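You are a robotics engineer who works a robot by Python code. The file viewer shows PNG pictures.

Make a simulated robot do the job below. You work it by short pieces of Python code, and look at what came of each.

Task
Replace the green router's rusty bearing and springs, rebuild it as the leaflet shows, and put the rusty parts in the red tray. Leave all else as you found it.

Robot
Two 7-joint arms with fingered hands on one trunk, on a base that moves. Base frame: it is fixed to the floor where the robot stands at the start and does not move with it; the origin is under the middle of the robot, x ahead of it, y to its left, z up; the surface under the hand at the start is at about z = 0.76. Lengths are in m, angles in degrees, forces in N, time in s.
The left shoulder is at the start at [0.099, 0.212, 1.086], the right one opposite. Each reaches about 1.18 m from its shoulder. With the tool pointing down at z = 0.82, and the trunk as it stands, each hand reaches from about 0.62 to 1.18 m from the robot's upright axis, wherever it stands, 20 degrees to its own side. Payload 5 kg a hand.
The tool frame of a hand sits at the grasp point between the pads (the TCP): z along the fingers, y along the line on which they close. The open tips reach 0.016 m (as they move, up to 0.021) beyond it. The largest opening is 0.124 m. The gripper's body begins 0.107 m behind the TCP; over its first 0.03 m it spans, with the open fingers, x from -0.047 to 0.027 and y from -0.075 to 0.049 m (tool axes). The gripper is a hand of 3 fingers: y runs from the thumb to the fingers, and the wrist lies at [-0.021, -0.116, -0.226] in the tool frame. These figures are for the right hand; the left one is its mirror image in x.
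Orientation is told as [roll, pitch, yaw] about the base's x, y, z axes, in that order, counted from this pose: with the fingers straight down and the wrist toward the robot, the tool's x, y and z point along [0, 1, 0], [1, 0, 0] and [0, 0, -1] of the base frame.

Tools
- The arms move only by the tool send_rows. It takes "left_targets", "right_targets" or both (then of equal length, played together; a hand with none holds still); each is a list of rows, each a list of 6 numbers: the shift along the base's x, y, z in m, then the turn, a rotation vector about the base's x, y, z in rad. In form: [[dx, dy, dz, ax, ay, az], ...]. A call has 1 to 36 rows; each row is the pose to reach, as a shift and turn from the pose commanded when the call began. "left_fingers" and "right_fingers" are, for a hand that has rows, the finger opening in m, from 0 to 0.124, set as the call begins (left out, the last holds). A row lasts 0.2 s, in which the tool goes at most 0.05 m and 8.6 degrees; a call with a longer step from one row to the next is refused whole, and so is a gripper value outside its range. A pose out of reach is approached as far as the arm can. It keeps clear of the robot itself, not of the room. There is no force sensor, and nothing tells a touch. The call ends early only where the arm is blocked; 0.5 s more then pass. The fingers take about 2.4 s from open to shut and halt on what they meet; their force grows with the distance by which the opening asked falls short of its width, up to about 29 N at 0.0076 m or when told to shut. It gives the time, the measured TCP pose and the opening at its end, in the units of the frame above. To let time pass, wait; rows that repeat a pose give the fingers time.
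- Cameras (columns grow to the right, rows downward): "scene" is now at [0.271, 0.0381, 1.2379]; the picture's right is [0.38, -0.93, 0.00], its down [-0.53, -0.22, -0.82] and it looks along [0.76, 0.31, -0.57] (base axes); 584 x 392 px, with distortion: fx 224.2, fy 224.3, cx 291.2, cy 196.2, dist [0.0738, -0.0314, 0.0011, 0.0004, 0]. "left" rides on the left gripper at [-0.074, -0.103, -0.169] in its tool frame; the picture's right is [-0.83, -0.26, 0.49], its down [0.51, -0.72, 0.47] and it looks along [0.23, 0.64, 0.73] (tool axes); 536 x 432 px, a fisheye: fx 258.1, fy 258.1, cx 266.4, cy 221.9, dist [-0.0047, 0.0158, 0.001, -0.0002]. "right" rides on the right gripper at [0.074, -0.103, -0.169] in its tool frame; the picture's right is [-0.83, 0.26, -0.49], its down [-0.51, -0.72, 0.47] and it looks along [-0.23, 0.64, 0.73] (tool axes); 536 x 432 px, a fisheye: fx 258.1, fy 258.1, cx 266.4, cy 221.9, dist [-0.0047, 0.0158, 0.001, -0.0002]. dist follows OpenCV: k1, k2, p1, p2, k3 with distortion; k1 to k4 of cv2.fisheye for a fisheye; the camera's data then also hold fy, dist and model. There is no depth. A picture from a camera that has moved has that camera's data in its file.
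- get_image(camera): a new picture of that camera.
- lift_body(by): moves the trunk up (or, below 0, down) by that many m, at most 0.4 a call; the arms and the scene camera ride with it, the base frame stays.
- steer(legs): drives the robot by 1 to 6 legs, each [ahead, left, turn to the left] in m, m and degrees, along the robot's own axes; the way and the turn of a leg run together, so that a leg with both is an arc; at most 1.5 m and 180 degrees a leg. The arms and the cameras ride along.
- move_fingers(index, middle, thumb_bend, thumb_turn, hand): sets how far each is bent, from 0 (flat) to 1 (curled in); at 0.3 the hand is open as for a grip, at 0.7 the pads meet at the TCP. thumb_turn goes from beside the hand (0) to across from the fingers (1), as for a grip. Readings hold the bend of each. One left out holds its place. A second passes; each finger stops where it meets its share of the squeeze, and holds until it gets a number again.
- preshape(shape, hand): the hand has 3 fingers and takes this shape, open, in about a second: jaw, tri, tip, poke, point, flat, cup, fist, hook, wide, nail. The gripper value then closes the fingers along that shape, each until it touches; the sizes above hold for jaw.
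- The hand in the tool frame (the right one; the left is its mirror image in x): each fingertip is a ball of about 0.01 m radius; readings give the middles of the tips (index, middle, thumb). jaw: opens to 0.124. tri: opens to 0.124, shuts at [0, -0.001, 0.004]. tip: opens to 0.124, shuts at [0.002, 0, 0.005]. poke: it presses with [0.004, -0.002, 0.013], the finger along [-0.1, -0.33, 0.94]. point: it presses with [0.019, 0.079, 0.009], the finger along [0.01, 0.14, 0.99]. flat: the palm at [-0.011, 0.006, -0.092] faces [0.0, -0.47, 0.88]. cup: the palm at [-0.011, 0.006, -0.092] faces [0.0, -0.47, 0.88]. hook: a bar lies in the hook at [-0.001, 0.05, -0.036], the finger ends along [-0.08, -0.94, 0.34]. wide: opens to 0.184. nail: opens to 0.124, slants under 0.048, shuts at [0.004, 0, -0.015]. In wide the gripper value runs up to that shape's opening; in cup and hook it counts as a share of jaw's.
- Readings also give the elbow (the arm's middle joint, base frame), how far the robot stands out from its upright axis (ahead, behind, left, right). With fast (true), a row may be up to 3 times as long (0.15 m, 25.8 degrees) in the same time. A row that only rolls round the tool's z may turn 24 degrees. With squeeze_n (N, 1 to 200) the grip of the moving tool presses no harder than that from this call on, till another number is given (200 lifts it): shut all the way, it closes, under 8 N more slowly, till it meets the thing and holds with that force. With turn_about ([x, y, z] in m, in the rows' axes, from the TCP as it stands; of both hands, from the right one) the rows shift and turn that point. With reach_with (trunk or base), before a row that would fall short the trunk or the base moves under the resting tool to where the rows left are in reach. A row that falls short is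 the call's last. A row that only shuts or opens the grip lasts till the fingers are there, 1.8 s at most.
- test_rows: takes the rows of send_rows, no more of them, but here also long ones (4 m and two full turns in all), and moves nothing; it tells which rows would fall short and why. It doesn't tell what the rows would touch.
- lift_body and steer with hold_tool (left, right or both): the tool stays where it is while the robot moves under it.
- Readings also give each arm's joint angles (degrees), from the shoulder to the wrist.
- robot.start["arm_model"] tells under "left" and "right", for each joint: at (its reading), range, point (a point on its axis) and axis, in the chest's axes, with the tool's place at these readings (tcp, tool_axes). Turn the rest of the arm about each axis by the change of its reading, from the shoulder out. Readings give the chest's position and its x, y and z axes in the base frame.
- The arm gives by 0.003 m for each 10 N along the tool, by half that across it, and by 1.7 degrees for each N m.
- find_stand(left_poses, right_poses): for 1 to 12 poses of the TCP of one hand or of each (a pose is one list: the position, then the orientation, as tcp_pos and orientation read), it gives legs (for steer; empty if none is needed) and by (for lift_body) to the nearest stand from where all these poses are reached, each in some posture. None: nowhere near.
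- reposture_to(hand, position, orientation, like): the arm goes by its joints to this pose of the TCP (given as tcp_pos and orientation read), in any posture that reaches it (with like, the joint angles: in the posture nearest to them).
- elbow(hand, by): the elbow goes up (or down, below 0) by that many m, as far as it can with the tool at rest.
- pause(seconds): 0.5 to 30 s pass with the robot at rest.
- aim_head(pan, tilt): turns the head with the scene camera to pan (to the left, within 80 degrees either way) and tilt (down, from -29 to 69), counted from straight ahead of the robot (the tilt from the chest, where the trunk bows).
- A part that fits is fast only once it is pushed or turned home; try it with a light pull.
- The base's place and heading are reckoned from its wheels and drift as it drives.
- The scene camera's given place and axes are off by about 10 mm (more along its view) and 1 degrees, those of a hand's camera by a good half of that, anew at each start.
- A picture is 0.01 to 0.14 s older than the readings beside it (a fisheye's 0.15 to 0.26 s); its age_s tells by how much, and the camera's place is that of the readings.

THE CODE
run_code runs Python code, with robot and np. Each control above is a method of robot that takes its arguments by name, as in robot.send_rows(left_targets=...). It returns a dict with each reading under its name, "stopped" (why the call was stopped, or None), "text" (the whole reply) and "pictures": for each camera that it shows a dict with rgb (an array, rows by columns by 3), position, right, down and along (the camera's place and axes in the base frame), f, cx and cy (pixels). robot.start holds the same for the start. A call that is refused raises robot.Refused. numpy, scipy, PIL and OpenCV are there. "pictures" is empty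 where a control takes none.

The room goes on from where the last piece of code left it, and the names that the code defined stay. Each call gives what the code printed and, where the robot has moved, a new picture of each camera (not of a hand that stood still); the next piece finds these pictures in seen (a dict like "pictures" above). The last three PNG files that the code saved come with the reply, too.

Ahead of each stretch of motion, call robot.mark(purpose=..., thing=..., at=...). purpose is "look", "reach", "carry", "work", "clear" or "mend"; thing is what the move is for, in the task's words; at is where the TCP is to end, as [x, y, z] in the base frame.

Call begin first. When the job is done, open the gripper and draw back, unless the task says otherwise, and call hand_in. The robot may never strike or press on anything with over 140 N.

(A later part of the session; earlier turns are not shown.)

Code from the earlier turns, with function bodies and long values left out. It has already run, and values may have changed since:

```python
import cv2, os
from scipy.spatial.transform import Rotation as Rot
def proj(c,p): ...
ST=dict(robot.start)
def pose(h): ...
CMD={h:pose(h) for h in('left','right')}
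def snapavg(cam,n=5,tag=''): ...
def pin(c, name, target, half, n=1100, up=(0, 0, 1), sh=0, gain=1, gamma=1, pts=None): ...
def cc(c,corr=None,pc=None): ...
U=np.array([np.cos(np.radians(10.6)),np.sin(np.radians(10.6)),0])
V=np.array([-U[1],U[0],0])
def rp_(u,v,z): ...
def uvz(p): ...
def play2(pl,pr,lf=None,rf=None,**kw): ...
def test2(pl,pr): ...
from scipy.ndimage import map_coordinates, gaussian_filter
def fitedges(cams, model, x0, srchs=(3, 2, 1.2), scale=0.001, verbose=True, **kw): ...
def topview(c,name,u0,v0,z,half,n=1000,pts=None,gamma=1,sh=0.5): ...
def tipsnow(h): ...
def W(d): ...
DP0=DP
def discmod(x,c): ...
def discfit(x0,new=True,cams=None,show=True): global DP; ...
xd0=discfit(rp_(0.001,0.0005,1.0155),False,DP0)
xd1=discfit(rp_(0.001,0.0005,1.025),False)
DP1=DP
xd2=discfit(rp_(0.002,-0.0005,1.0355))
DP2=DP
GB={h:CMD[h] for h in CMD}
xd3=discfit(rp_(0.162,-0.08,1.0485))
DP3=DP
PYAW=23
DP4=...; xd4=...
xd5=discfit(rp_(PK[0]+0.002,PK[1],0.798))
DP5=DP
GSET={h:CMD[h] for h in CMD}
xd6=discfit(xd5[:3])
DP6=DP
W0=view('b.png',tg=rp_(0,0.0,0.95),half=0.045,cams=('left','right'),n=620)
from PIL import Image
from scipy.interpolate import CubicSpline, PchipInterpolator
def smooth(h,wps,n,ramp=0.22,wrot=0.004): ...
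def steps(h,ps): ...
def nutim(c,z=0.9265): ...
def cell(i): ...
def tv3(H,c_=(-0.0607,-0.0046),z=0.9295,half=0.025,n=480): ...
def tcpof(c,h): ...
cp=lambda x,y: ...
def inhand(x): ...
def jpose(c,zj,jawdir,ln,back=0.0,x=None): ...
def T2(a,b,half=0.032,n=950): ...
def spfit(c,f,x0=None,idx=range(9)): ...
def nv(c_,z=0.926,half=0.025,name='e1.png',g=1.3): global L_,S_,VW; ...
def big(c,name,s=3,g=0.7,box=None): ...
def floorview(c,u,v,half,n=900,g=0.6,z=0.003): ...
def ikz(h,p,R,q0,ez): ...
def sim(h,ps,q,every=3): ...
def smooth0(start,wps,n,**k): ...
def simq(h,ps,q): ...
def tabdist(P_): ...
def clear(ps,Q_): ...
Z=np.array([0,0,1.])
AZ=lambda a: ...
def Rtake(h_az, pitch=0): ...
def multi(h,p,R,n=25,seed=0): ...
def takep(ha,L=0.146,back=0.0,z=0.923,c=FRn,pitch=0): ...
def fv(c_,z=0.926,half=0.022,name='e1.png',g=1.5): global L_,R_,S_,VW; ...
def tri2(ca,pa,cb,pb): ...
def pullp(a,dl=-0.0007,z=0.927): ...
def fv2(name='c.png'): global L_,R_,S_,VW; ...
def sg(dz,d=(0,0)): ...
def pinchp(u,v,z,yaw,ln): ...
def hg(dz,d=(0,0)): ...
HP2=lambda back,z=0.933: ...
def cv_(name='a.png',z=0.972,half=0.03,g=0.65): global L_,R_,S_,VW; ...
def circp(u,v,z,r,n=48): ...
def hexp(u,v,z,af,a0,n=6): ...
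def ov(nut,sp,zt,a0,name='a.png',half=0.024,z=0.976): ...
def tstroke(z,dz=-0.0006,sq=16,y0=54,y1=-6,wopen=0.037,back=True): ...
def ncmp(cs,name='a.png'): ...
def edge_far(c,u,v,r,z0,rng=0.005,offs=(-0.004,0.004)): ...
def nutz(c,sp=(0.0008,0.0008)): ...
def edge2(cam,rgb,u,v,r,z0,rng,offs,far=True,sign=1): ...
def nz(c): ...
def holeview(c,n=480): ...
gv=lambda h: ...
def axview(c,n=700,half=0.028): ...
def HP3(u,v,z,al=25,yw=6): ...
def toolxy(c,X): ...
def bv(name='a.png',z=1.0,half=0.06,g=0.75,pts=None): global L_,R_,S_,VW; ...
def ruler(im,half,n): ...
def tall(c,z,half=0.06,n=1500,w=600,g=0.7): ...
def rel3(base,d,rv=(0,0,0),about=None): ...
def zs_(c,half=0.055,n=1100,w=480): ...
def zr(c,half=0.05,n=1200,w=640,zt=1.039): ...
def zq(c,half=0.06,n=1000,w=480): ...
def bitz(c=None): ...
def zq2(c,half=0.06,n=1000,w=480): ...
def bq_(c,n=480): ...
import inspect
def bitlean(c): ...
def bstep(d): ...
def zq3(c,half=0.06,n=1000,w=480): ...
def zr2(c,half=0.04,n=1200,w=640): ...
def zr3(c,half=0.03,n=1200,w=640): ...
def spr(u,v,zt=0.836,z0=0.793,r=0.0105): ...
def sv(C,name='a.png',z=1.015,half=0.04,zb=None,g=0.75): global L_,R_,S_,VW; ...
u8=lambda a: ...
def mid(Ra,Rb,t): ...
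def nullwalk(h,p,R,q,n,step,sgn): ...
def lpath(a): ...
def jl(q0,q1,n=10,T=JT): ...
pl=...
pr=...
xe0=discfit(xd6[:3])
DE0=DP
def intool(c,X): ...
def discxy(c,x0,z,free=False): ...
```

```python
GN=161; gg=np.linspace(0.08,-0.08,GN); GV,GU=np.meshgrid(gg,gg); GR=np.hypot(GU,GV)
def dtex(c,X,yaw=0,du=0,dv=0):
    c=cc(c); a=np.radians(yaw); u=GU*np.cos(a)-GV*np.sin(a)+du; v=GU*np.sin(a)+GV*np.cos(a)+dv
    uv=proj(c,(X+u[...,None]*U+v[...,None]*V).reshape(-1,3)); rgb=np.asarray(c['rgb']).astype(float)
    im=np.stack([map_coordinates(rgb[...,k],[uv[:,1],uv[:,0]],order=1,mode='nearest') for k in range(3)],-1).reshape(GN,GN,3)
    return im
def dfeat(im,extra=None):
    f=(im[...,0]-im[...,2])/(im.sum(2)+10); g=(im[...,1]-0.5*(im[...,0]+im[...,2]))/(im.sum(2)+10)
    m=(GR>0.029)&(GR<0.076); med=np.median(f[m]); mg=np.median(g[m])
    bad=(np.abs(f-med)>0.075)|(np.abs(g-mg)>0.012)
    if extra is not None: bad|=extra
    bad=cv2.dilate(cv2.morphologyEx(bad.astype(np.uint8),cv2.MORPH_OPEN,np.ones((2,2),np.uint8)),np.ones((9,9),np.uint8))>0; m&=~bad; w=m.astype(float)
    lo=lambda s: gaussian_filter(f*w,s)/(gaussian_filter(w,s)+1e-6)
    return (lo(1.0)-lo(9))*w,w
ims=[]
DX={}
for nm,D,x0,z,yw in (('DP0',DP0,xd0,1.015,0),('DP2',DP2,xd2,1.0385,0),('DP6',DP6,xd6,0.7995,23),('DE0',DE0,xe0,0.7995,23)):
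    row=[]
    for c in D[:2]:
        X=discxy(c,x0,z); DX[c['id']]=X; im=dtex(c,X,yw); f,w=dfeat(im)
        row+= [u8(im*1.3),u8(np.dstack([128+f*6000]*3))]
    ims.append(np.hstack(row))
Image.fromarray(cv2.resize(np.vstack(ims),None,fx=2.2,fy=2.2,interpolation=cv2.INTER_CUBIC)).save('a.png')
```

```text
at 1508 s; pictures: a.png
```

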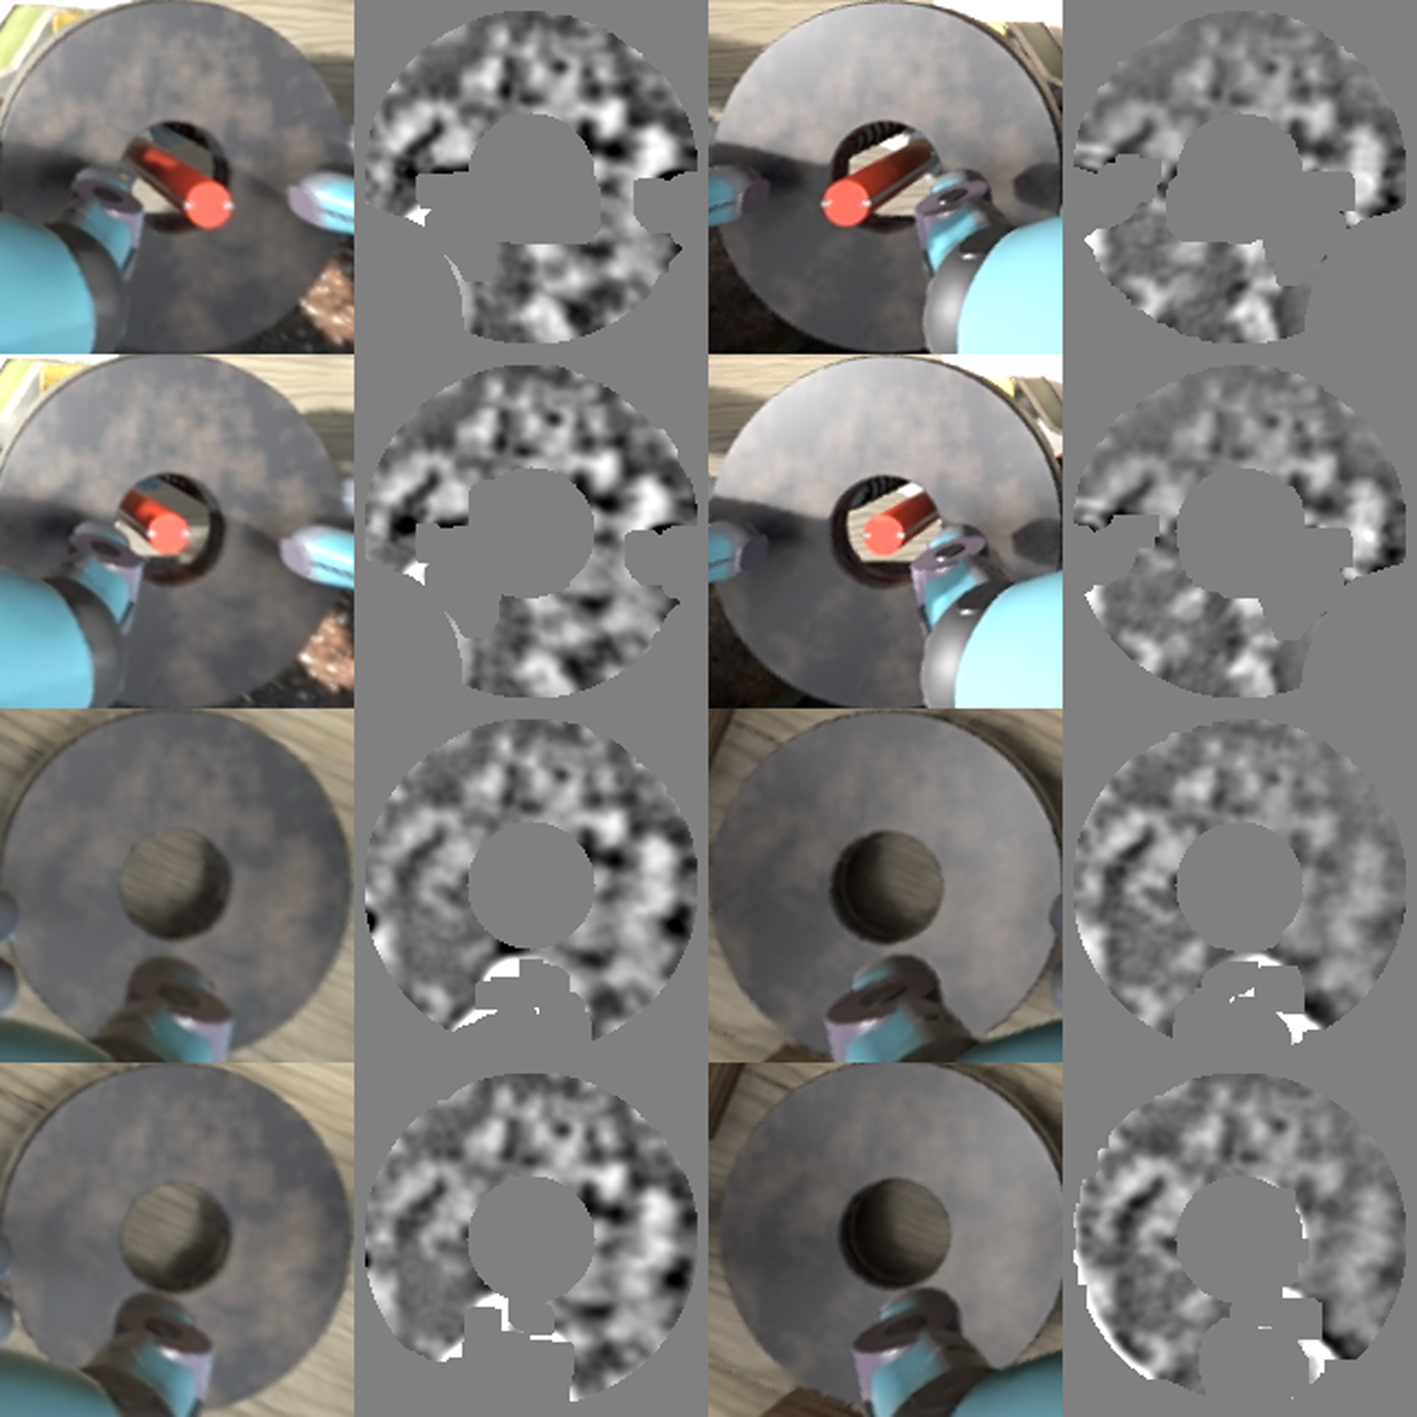

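```python
from scipy.optimize import minimize
def nf(im):
    f,w=dfeat(im); s=1.48*np.median(np.abs(f[w>0])); f=np.clip(f/s,-2.5,2.5); return f,w
REFT={c['cam']:nf(dtex(c,DX[c['id']],0)) for c in DP0[:2]}
def dreg(c,X,yaw,ref=None,freez=True):
    fr,wr=REFT[ref or c['cam']]; X=np.array(X,float)
    for it in range(2):
        f,w=nf(dtex(c,X,yaw))
        def warp(a,x):
            t=np.radians(x[0]); s=1+x[3]/100*freez
            u=s*(GU*np.cos(t)-GV*np.sin(t))+x[1]/1000; v=s*(GU*np.sin(t)+GV*np.cos(t))+x[2]/1000
            return map_coordinates(a,[(0.08-u)*1000,(0.08-v)*1000],order=1)
        def cost(x):
            g=warp(f,x); m=(warp(w,x)>0.99)*wr*(GR<0.072); return -(g*fr*m).sum()/np.sqrt((g*g*m).sum()*(fr*fr*m).sum())
        s=minimize(cost,[0,0,0,0],method='Nelder-Mead',options=dict(initial_simplex=np.vstack([np.zeros(4),np.eye(4)*1.2]),xatol=0.01,fatol=1e-5)); x=s.x
        a=np.radians(yaw); X=X+W([x[1]/1000*np.cos(a)-x[2]/1000*np.sin(a),x[1]/1000*np.sin(a)+x[2]/1000*np.cos(a),0]); yaw+=x[0]
        if freez: cp=cc(c)['position']; X=cp+(X-cp)/(1+x[3]/100)
    return X,yaw,-s.fun
for nm,D,x0,z,yw in (('DP0',DP0,xd0,1.015,0),('DP1',DP1,xd1,1.023,0),('DP2',DP2,xd2,1.0385,0),('DP3',DP3,xd3,1.049,13),('DP4',DP4,xd4,0.832,23),('DP5',DP5,xd5,0.7995,23),('DP6',DP6,xd6,0.7995,23),('DE0',DE0,xe0,0.7995,23)):
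    for c in D[:2]:
        X,y,q=dreg(c,np.r_[x0[:2],z],yw); print(nm,c['cam'],uvz(X).round(4),'yaw %.2f ncc %.2f'%(y,q),'tool',(intool(c,X)*1000).round(1),'hand yaw',c['st'][c['cam']+'_orientation'])
print(dreg(DP0[0],DX[27],0,'right')[1:],dreg(DP0[1],DX[28],0,'left')[1:])
```

```text
DP0 left [ 0.0017 -0.      1.015 ] yaw 0.00 ncc 1.00 tool [  4.  -45.1  55.7] hand yaw [0.2, 44.9, 100.5]
DP0 right [0.0023 0.0004 1.015 ] yaw 0.00 ncc 1.00 tool [ -1.5 -43.7  53.6] hand yaw [-0.3, 44.9, -79.6]
DP1 left [0.001  0.0002 1.0211] yaw 0.16 ncc 0.98 tool [  4.5 -41.5  57.2] hand yaw [0.3, 44.7, 100.6]
DP1 right [ 0.003  -0.0015  1.0227] yaw -0.53 ncc 0.96 tool [ -2.8 -41.1  54.3] hand yaw [-0.4, 44.7, -79.8]
DP2 left [ 0.0026 -0.      1.039 ] yaw 0.51 ncc 0.97 tool [  3.9 -43.2  54.9] hand yaw [0.2, 44.4, 100.6]
DP2 right [ 0.004  -0.0002  1.0399] yaw -0.37 ncc 0.97 tool [ -1.  -44.8  53.9] hand yaw [-0.4, 44.6, -79.9]
DP3 left [ 0.1613 -0.0801  1.0478] yaw 12.49 ncc 0.96 tool [  6.3 -43.8  54.7] hand yaw [0.4, 44.3, 113.6]
DP3 right [ 0.1631 -0.0809  1.0487] yaw 12.33 ncc 0.94 tool [ -1.7 -43.8  53.9] hand yaw [-0.4, 44.3, -66.7]
DP4 left [ 0.2787 -0.1869  0.8313] yaw 22.77 ncc 0.89 tool [  5.8 -42.2  55. ] hand yaw [0.4, 44.2, 123.8]
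DP4 right [ 0.2792 -0.1879  0.8321] yaw 21.92 ncc 0.86 tool [ -1.3 -42.5  55.8] hand yaw [-0.2, 44.6, -56.8]
DP5 left [ 0.2781 -0.1871  0.7965] yaw 22.91 ncc 0.81 tool [  4.9 -41.1  56. ] hand yaw [0.3, 44.1, 123.7]
DP5 right [ 0.2774 -0.1879  0.7993] yaw 22.07 ncc 0.88 tool [ -2.7 -44.6  54.6] hand yaw [-0.3, 44.5, -56.7]
DP6 left [ 0.2773 -0.1876  0.7984] yaw 22.72 ncc 0.83 tool [  3.6  16.1 126.2] hand yaw [0.3, 44.8, 123.7]
DP6 right [ 0.2772 -0.1874  0.8002] yaw 21.32 ncc 0.81 tool [ -1.2  13.  124.5] hand yaw [-0.2, 45.1, -56.6]
DE0 left [ 0.2796 -0.1855  0.7986] yaw 22.38 ncc 0.87 tool [  2.8   3.2 109.3] hand yaw [0.1, 45.1, 123.6]
DE0 right [ 0.2802 -0.1885  0.798 ] yaw 22.07 ncc 0.86 tool [ -3.8   1.4 112.2] hand yaw [0.3, 44.8, -56.1]
(np.float64(0.46668681782634375), np.float64(0.8966874459605936)) (np.float64(-0.24458581147734648), np.float64(0.8937520211573644))
at 1508 s; pictures: none, as the robot has not moved
```

```python
T0={'left':np.array([4.0,-45.1,55.7])/1000,'right':np.array([-1.5,-43.7,53.6])/1000}
XO={'left':rp_(0.2796,-0.1855,0.7986),'right':rp_(0.2802,-0.1885,0.7983)}
VP=Rot.from_euler('z',PYAW,degrees=True).as_matrix()@V
TC={}
for h in ('left','right'):
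    p,R=pose(h); globals()['off_'+h]=p-CMD[h][0]
    TC[h]=XO[h]-CMD[h][1]@T0[h]-globals()['off_'+h]; print(h,uvz(TC[h]).round(4),'GSET',uvz(GSET[h][0]).round(4))
sep=(TC['left']-TC['right'])@VP; print('sep',sep,'skew',(TC['left']-TC['right'])@np.cross(VP,Z),'dz',TC['left'][2]-TC['right'][2])
s1=(sep-0.135)/2; s2=(sep-0.130)/2
PP={}
for h,sg in (('left',1),('right',-1)):
    R=CMD[h][1]; c=TC[h]
    PP[h]=smooth(h,[(c+sg*VP*0.013+[0,0,0.03],R),(c+sg*VP*0.012+[0,0,0.005],R),(c+sg*VP*0.007,R)],10,ramp=0.35)+[(c+sg*VP*d,R) for d in (0.0045,0.002,0,-s1,-(s1+s2)/2)]
    print(h,steps(h,PP[h]),[uvz(PP[h][-1][0]+R@np.array(t)).round(4).tolist() for t in ST[h+'_fingertips']])
test2(PP['left'],PP['right'])
```

```text
left [ 0.2549 -0.1187  0.8067] GSET [ 0.2569 -0.126   0.8086]
right [ 0.3057 -0.2528  0.8036] GSET [ 0.3054 -0.2466  0.807 ]
sep 0.14333978773096945 skew 0.0056586240936468985 dz 0.0031092309000257945
left (np.float64(0.011), np.float64(0.0)) [[0.2572, -0.1038, 0.7818], [0.2366, -0.1134, 0.7824], [0.2664, -0.1457, 0.8268]]
right (np.float64(0.011), np.float64(0.0)) [[0.3185, -0.2604, 0.7794], [0.2953, -0.2696, 0.7794], [0.2953, -0.2253, 0.8233]]
15 every row is in reach
left fingertips at the last pose, as now bent (base frame): [[0.829, 0.085, 0.782], [0.81, 0.073, 0.782], [0.846, 0.046, 0.826]]
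right fingertips at the last pose, as now bent (base frame): [[0.92, -0.056, 0.781], [0.899, -0.07, 0.78], [0.889, -0.027, 0.824]]
at 1508 s; pictures: scene
```

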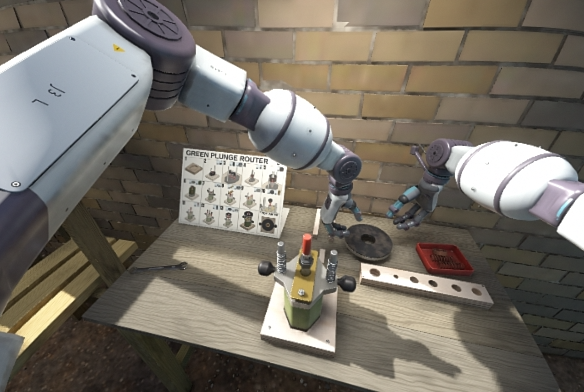

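```python
play2(PP['left'],PP['right'])
def dstate(X0,yaw,name='d.png',show=True):
    global DP
    DP=[snapavg(k,4) for k in('left','right','scene')]; out={}
    for c in DP[:2]:
        X,y,q=dreg(c,X0,yaw); out[c['cam']]=(X,y); print(c['cam'],uvz(X).round(4),'yaw %.2f ncc %.2f'%(y,q),'tool',(intool(c,X)*1000).round(1))
    print('tcp sep %.1f'%(np.linalg.norm(pose('left')[0]-pose('right')[0])*1000),'cmd %.1f'%(np.linalg.norm(CMD['left'][0]-CMD['right'][0])*1000),'give',[(W0((pose(h)[0]-CMD[h][0]))*1000).round(1).tolist() for h in ('left','right')])
    if show: Image.fromarray(np.hstack([pin(cc(c),None,X0,0.12,660,up=U if c['cam']!='scene' else (0,0,1),gamma=0.75,sh=0.6) for c in DP])).save(name)
    return out
W0=lambda d: np.array([d@U,d@V,d[2]])
o=dstate(rp_(0.279,-0.187,0.7985),22); DE1=DP
for h in ('left','right'): print(h,[uvz(t).round(4).tolist() for t in tipsnow(h)])
```

```text
left [0.8311, 0.0694, 0.8072] [0.1, 44.6, 123.7] w 0.0418 q [133.8, 21.5, -138.5, 85.6, 114.1, -42.8, 172.1] elb [0.5192, 0.3667, 1.3198] t 1511.2  
right [0.9049, -0.0494, 0.8065] [0.4, 44.3, -56.2] w 0.0431 q [107.8, 16.4, -92.9, 46.2, 94.2, -79.0, 85.3] elb [0.5362, -0.3096, 1.1368] t 1511.2  
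left [ 0.2779 -0.1882  0.7961] yaw 22.83 ncc 0.86 tool [  6.7 -42.7  57.7]
right [ 0.2781 -0.1859  0.7982] yaw 21.85 ncc 0.88 tool [ -1.5 -44.9  55.5]
tcp sep 139.9 cmd 132.7 give [[-0.7, 3.3, 0.5], [3.4, -2.8, 2.9]]
left [[0.2575, -0.0997, 0.7821], [0.2343, -0.1094, 0.7817], [0.2658, -0.1424, 0.8271]]
right [[0.3211, -0.2649, 0.7814], [0.2995, -0.2735, 0.7806], [0.2986, -0.2279, 0.8259]]
at 1511 s; pictures: scene, right, left, d.png
```

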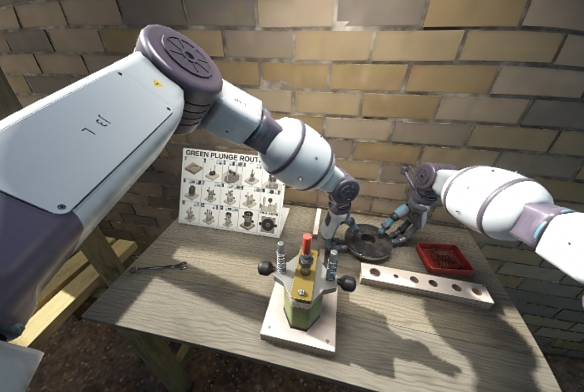

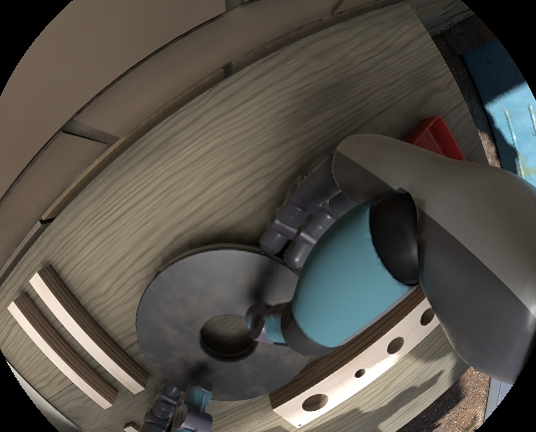

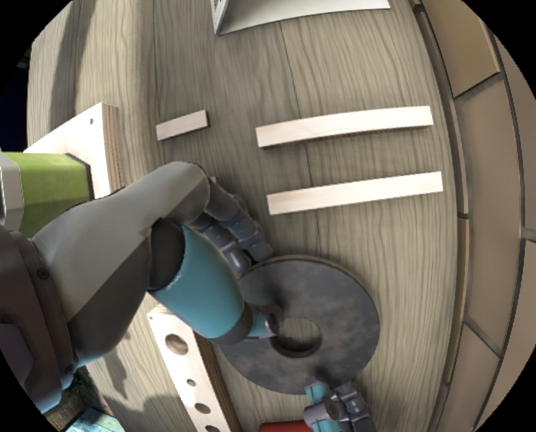

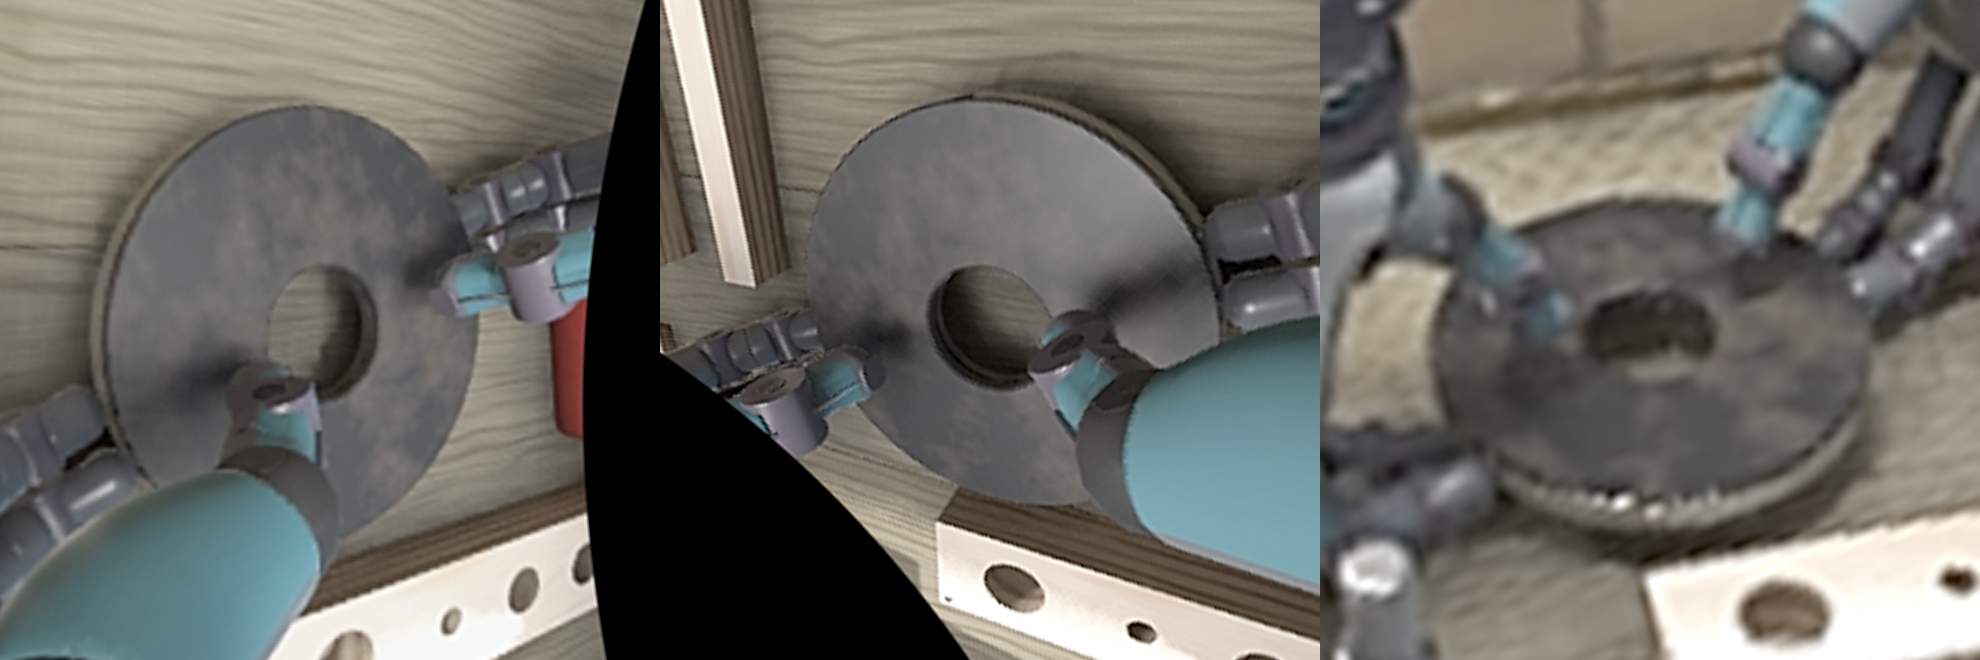

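```python
GP={h:(CMD[h][0]-sg*VP*0.00135,CMD[h][1]) for h,sg in (('left',1),('right',-1))}
robot.mark(purpose='carry',thing='router base',at=[float(x) for x in GB['right'][0]-[0,0,0.0235]])
play2(*[[(GP[h][0]+[0,0,d],GP[h][1]) for d in (0.001,0.004,0.009,0.015,0.02)] for h in ('left','right')])
o=dstate(rp_(0.279,-0.187,0.8165),22); DE2=DP
```

```text
left [0.8313, 0.0691, 0.8238] [0.2, 44.5, 123.7] w 0.0402 q [135.1, 22.0, -137.9, 86.4, 114.4, -44.2, 172.2] elb [0.5164, 0.3692, 1.3282] t 1512.7  
right [0.9042, -0.0512, 0.8241] [0.5, 44.2, -56.3] w 0.0431 q [108.8, 17.2, -92.3, 47.9, 93.9, -80.2, 86.4] elb [0.5348, -0.3205, 1.1446] t 1512.7  
left [ 0.2784 -0.1883  0.814 ] yaw 22.17 ncc 0.84 tool [  6.2 -43.7  56.6]
right [ 0.2773 -0.1859  0.812 ] yaw 22.24 ncc 0.86 tool [ -0.9 -43.5  59.1]
tcp sep 140.7 cmd 130.0 give [[-1.1, 4.3, -2.9], [2.9, -5.7, 0.5]]
at 1513 s; pictures: scene, right, left, d.png
```

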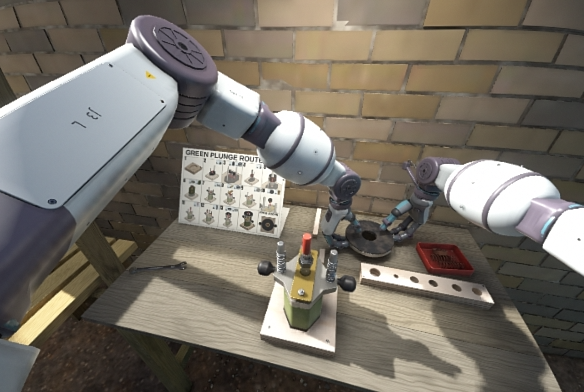

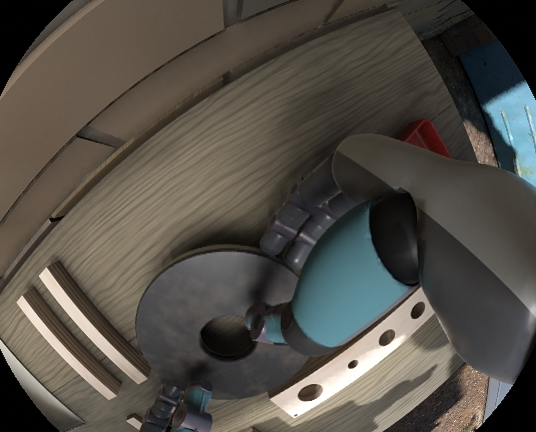

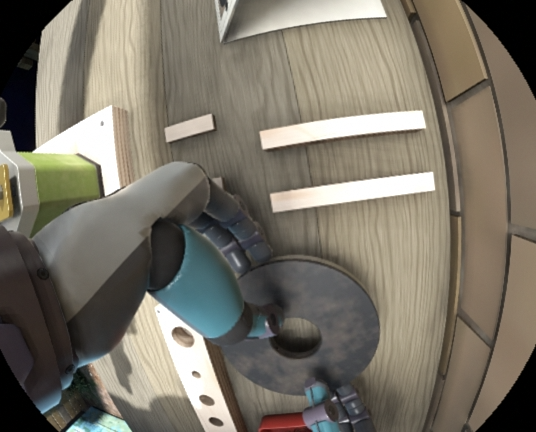

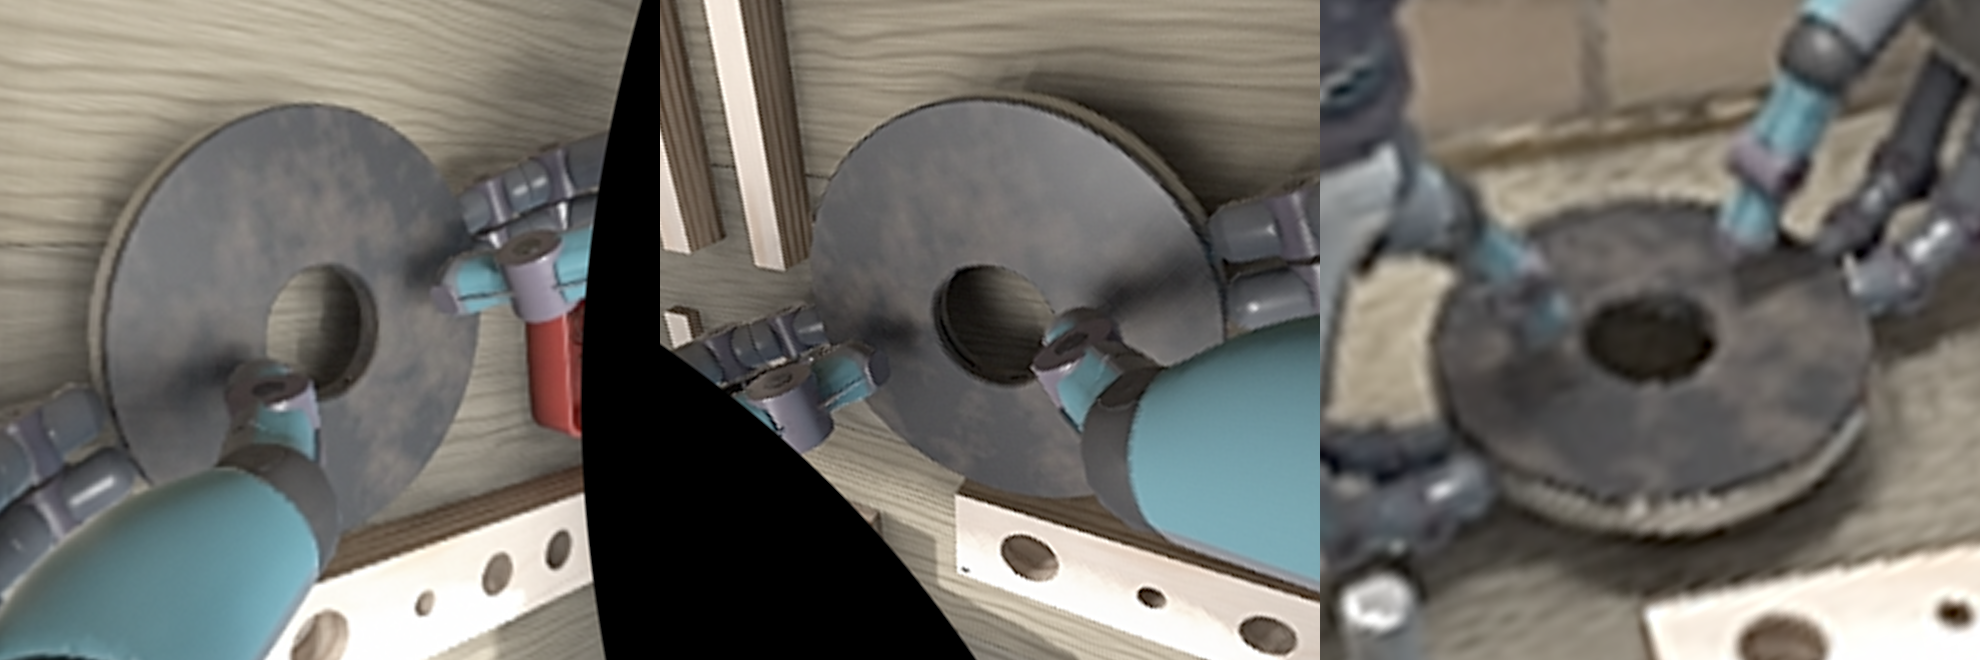

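```python
GH={h:CMD[h] for h in CMD}; DH=np.array([0.278,-0.187,0.813,22.2]); DCUR=DH.copy()
def dpose(d,tilt=(0,0)):
    Q=Rot.from_rotvec(W(np.radians([tilt[0],tilt[1],0]))).as_matrix()@Rot.from_euler('z',d[3]-DH[3],degrees=True).as_matrix()
    return {h:(rp_(*d[:3])+Q@(GH[h][0]-rp_(*DH[:3])),Q@GH[h][1]) for h in GH}
def dsmooth(wps,n,ramp=0.2):
    P_=np.array([DCUR]+[list(w) for w in wps],float); L=np.r_[0,np.cumsum(np.linalg.norm(np.diff(P_,axis=0)*[1,1,1,0.0015],axis=1))]; sp=PchipInterpolator(L,P_)
    t=(np.arange(n)+0.5)/n; w=np.sin(np.minimum(1,np.minimum(t,1-t)/ramp)*np.pi/2)**1.3; s=np.minimum(np.cumsum(w)/w.sum()*L[-1],L[-1]); return sp(s)
def drows(ds): o=[dpose(d) for d in ds]; return [x['left'] for x in o],[x['right'] for x in o]
ds=dsmooth([(0.274,-0.184,0.89,21.5),(0.24,-0.15,0.99,18),(0.16,-0.08,1.06,11),(0.06,-0.014,1.078,2.5),(0.006,0.0,1.077,0),(0.002,0.0002,1.068,0)],36,0.2)
pl,pr=drows(ds); print(steps('left',pl),steps('right',pr)); print(ds[24:].round(3))
sim('left',pl,ST['left_joint angles'],4); sim('right',pr,ST['right_joint angles'],4); test2(pl,pr)
```

```text
(np.float64(0.018), np.float64(1.3)) (np.float64(0.019), np.float64(1.3))
[[ 0.119 -0.048  1.071  7.209]
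 [ 0.105 -0.038  1.074  5.937]
 [ 0.091 -0.029  1.076  4.71 ]
 [ 0.076 -0.021  1.077  3.576]
 [ 0.061 -0.015  1.078  2.583]
 [ 0.045 -0.009  1.078  1.632]
 [ 0.028 -0.004  1.078  0.757]
 [ 0.015 -0.001  1.077  0.202]
 [ 0.007 -0.     1.077  0.006]
 [ 0.004  0.     1.074  0.   ]
 [ 0.002  0.     1.069  0.   ]
 [ 0.002  0.     1.068  0.   ]]
[ 135.   22. -138.   86.  115.  -43.  172.] 0.0 elb [0.   0.23 1.33] wr [ 0.21 -0.06  1.07] tcp [ 0.26 -0.12  0.83] yaw 113
[ 138.   23. -138.   88.  116.  -46.  172.] 0.0 elb [-0.01  0.24  1.35] wr [ 0.21 -0.06  1.1 ] tcp [ 0.26 -0.12  0.86] yaw 113
[ 143.   25. -136.   91.  118.  -50.  170.] 0.0 elb [-0.02  0.26  1.39] wr [ 0.2  -0.05  1.17] tcp [ 0.25 -0.12  0.93] yaw 112
[ 149.   29. -135.   95.  119.  -54.  168.] 0.0 elb [-0.05  0.29  1.42] wr [ 0.19 -0.03  1.23] tcp [ 0.23 -0.09  0.99] yaw 110
[ 155.   34. -135.  101.  120.  -57.  165.] 0.0 elb [-0.08  0.34  1.45] wr [0.16 0.01 1.28] tcp [ 0.2  -0.06  1.04] yaw 107
[ 160.   41. -136.  108.  119.  -61.  161.] 0.0 elb [-0.11  0.39  1.46] wr [0.12 0.05 1.31] tcp [ 0.16 -0.02  1.07] yaw 103
[ 165.   48. -137.  115.  118.  -63.  157.] 0.0 elb [-0.15  0.44  1.46] wr [0.08 0.09 1.33] tcp [0.12 0.02 1.08] yaw 98
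[ 170.   55. -138.  122.  116.  -67.  155.] 0.0 elb [-0.19  0.49  1.44] wr [0.04 0.13 1.33] tcp [0.06 0.05 1.09] yaw 93
[ 170.   62. -135.  129.  112.  -72.  157.] 0.0 elb [-0.21  0.53  1.4 ] wr [-0.01  0.14  1.33] tcp [0.01 0.07 1.09] yaw 91
[ 170.   62. -135.  130.  111.  -71.  157.] 0.0 elb [-0.21  0.53  1.4 ] wr [-0.02  0.14  1.32] tcp [0.01 0.07 1.08] yaw 91
[109.  17. -92.  48.  94. -80.  86.] 0.0 elb [-0.11 -0.45  1.14] wr [ 0.31 -0.33  1.07] tcp [ 0.3  -0.25  0.82] yaw -67
[111.  18. -92.  51.  95. -82.  88.] 0.0 elb [-0.11 -0.46  1.16] wr [ 0.31 -0.33  1.1 ] tcp [ 0.3  -0.25  0.86] yaw -67
[115.  20. -91.  56.  96. -86.  93.] 0.0 elb [-0.11 -0.47  1.19] wr [ 0.3  -0.32  1.16] tcp [ 0.29 -0.24  0.92] yaw -68
[118.  23. -90.  65.  98. -89. 101.] 0.0 elb [-0.12 -0.5   1.22] wr [ 0.28 -0.3   1.23] tcp [ 0.27 -0.22  0.99] yaw -70
[121.  26. -89.  75.  99. -90. 112.] 0.0 elb [-0.13 -0.51  1.25] wr [ 0.24 -0.27  1.27] tcp [ 0.23 -0.19  1.03] yaw -73
[123.  28. -88.  86. 101. -91. 125.] 0.0 elb [-0.14 -0.53  1.27] wr [ 0.18 -0.23  1.31] tcp [ 0.18 -0.15  1.07] yaw -77
[125.  30. -87.  97. 102. -89. 139.] 0.0 elb [-0.15 -0.54  1.28] wr [ 0.12 -0.19  1.32] tcp [ 0.13 -0.11  1.08] yaw -82
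[126.  31. -87. 107. 102. -88. 153.] 0.0 elb [-0.16 -0.55  1.29] wr [ 0.05 -0.16  1.33] tcp [ 0.06 -0.08  1.09] yaw -87
[127.  32. -86. 116. 103. -86. 163.] 0.0 elb [-0.17 -0.56  1.29] wr [-0.01 -0.14  1.33] tcp [ 0.01 -0.06  1.09] yaw -89
[126.  32. -87. 117. 102. -86. 164.] 0.0 elb [-0.17 -0.56  1.29] wr [-0.02 -0.14  1.32] tcp [ 0.   -0.06  1.08] yaw -89
36 every row is in reach
left fingertips at the last pose, as now bent (base frame): [[0.556, 0.225, 1.057], [0.533, 0.22, 1.057], [0.556, 0.183, 1.101]]
right fingertips at the last pose, as now bent (base frame): [[0.585, 0.063, 1.055], [0.562, 0.057, 1.055], [0.568, 0.102, 1.099]]
at 1513 s; pictures: scene
```

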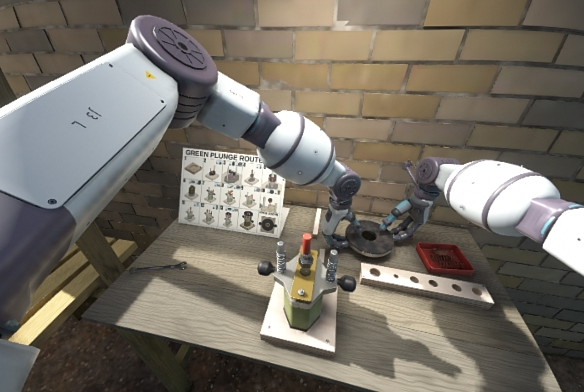

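```python
play2(pl,pr); DCUR=ds[-1].copy(); print(ST['chest position'])
o=dstate(rp_(0.002,0.0,1.067),0); DE3=DP
x=discfit(rp_(0.002,0,1.067),False,show=False)
```

```text
left [0.5514, 0.21, 1.0799] [-0.2, 44.1, 101.5] w 0.0403 q [150.5, 67.8, -112.3, 129.9, 106.2, -81.8, 161.0] elb [0.2603, 0.6438, 1.3259] t 1520.5  
right [0.5758, 0.0747, 1.0806] [0.2, 44.2, -78.4] w 0.042 q [127.2, 32.5, -87.4, 116.8, 101.9, -86.3, 163.1] elb [0.492, -0.44, 1.2918] t 1520.5  
[0.0573, 0.0001, 1.2349]
left [ 0.0034 -0.0004  1.0678] yaw 0.06 ncc 0.97 tool [  5.2 -41.6  57.1]
right [0.004  0.0011 1.0705] yaw -0.15 ncc 0.96 tool [ -1.4 -42.6  55.5]
tcp sep 137.5 cmd 130.0 give [[0.7, 3.9, -1.8], [3.7, -3.7, 2.0]]
n 206 med 0.29
disc [0.0041 0.0014 1.0698] tilt about U,V deg [0.3 0.5]
at 1521 s; pictures: scene, right, left, d.png
```

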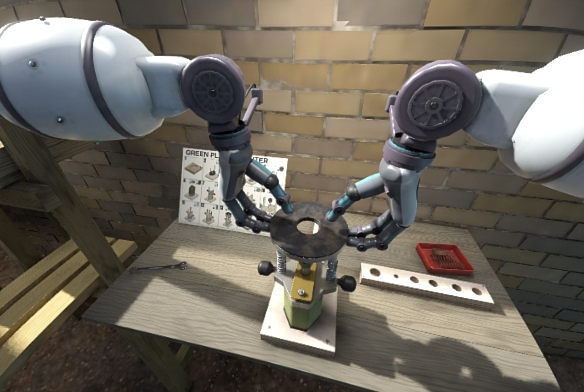

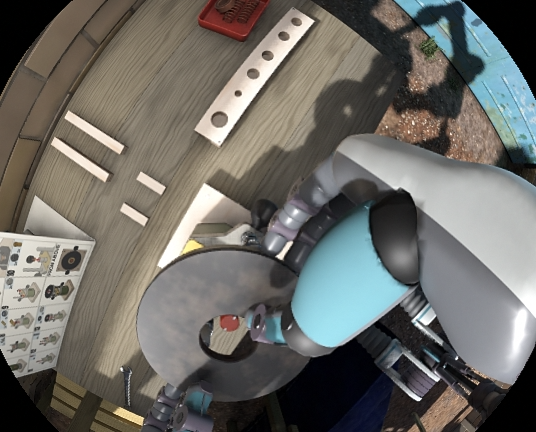

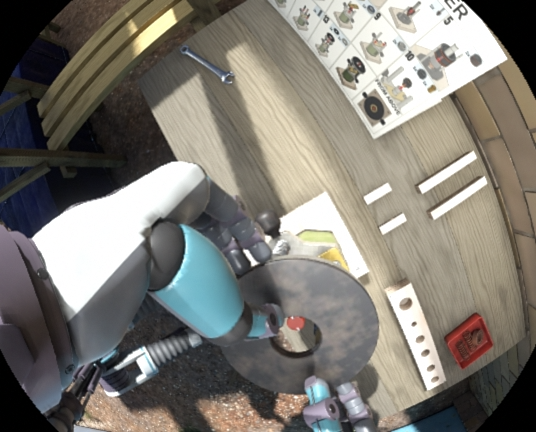

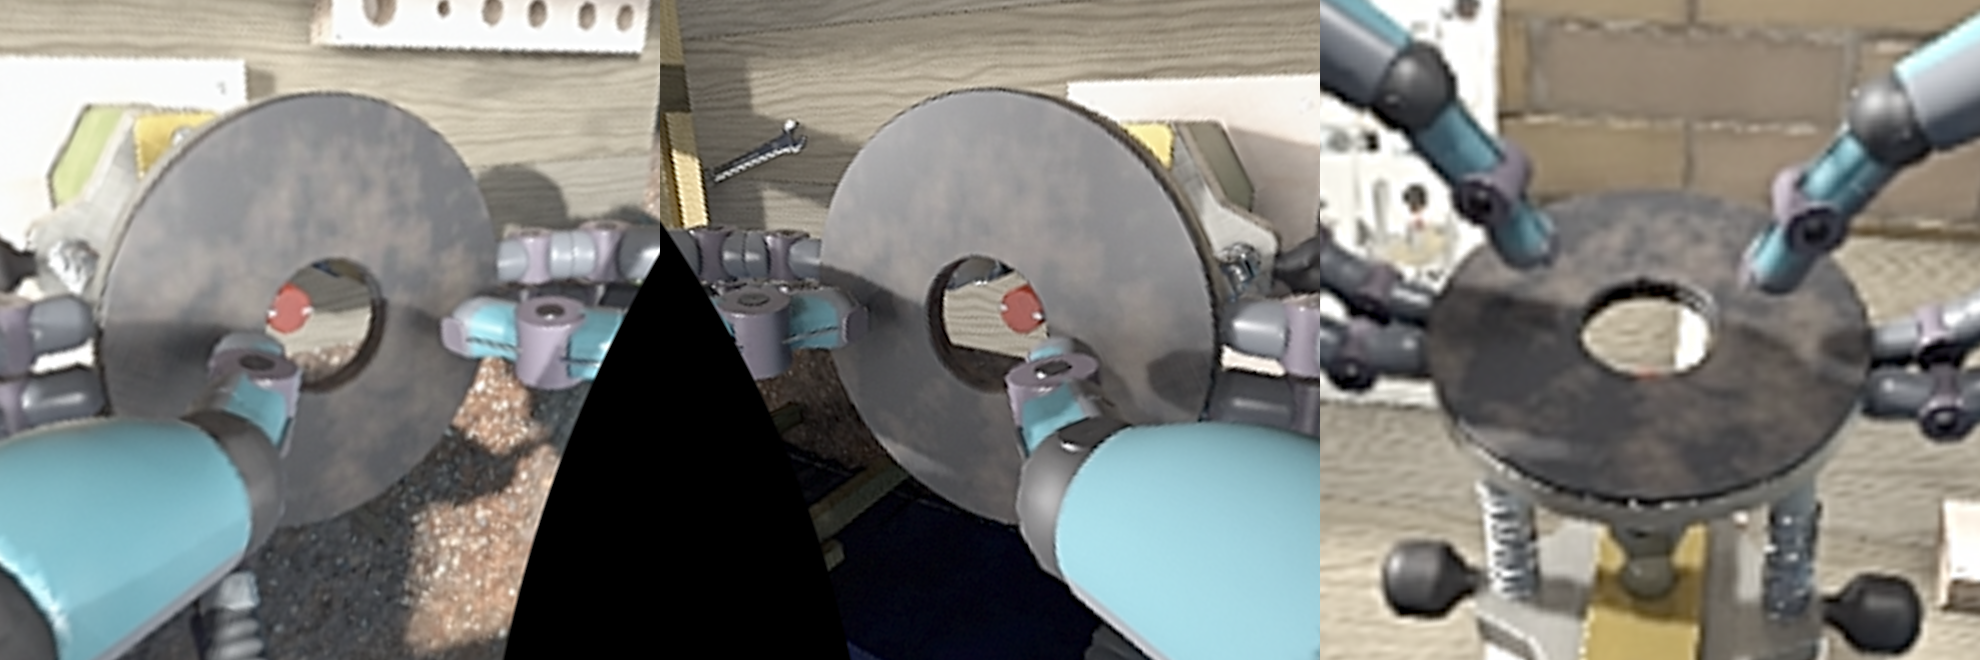

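```python
def dgo(ds):
    global DCUR
    pl,pr=drows(ds); r=play2(pl,pr); DCUR=np.array(ds[-1],float); return r
dgo(dsmooth([(0.0005,0.0,1.0485,0)],5,0.45))
o=dstate(rp_(0.002,0.0,1.049),0); DE4=DP
def bittop(c,z=1.039):
    c=cc(c); im=topview(c,None,0.001,0.001,z,0.0301,301,sh=0).astype(float); red=(im[...,0]-im[...,1])/(im.sum(2)+10); 
    return im
def tv2(c,u,v,z,half,n,g=0.8): return topview(cc(c),None,u,v,z,half,n,gamma=g,sh=0.6)
Image.fromarray(np.vstack([np.hstack([tv2(c,0.001,0.001,1.039,0.03,480) for c in (D[0],D[1])]+[tv2(D[0],0.02,0.06,0.906,0.06,480),tv2(D[1],0.02,-0.06,0.906,0.06,480)]) for D in (DP0,DP2,DE4)])).save('a.png')
```

```text
left [0.5498, 0.2094, 1.0617] [0.2, 44.2, 101.8] w 0.0398 q [151.8, 67.8, -114.9, 130.5, 105.5, -80.1, 161.0] elb [0.2607, 0.6428, 1.3188] t 1522.1  
right [0.5726, 0.0731, 1.0576] [0.1, 44.1, -78.3] w 0.0416 q [127.9, 32.8, -89.4, 117.6, 101.2, -84.5, 163.4] elb [0.4913, -0.4392, 1.2864] t 1522.1  
left [-0.0006 -0.0019  1.0484] yaw 0.43 ncc 0.97 tool [  7.5 -41.5  58.9]
right [ 0.0013 -0.0015  1.0493] yaw 0.22 ncc 0.95 tool [ -0.4 -42.8  53. ]
tcp sep 138.3 cmd 130.0 give [[0.6, 3.8, -0.5], [1.7, -4.5, -1.5]]
at 1522 s; pictures: scene, right, left, d.png, a.png
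```

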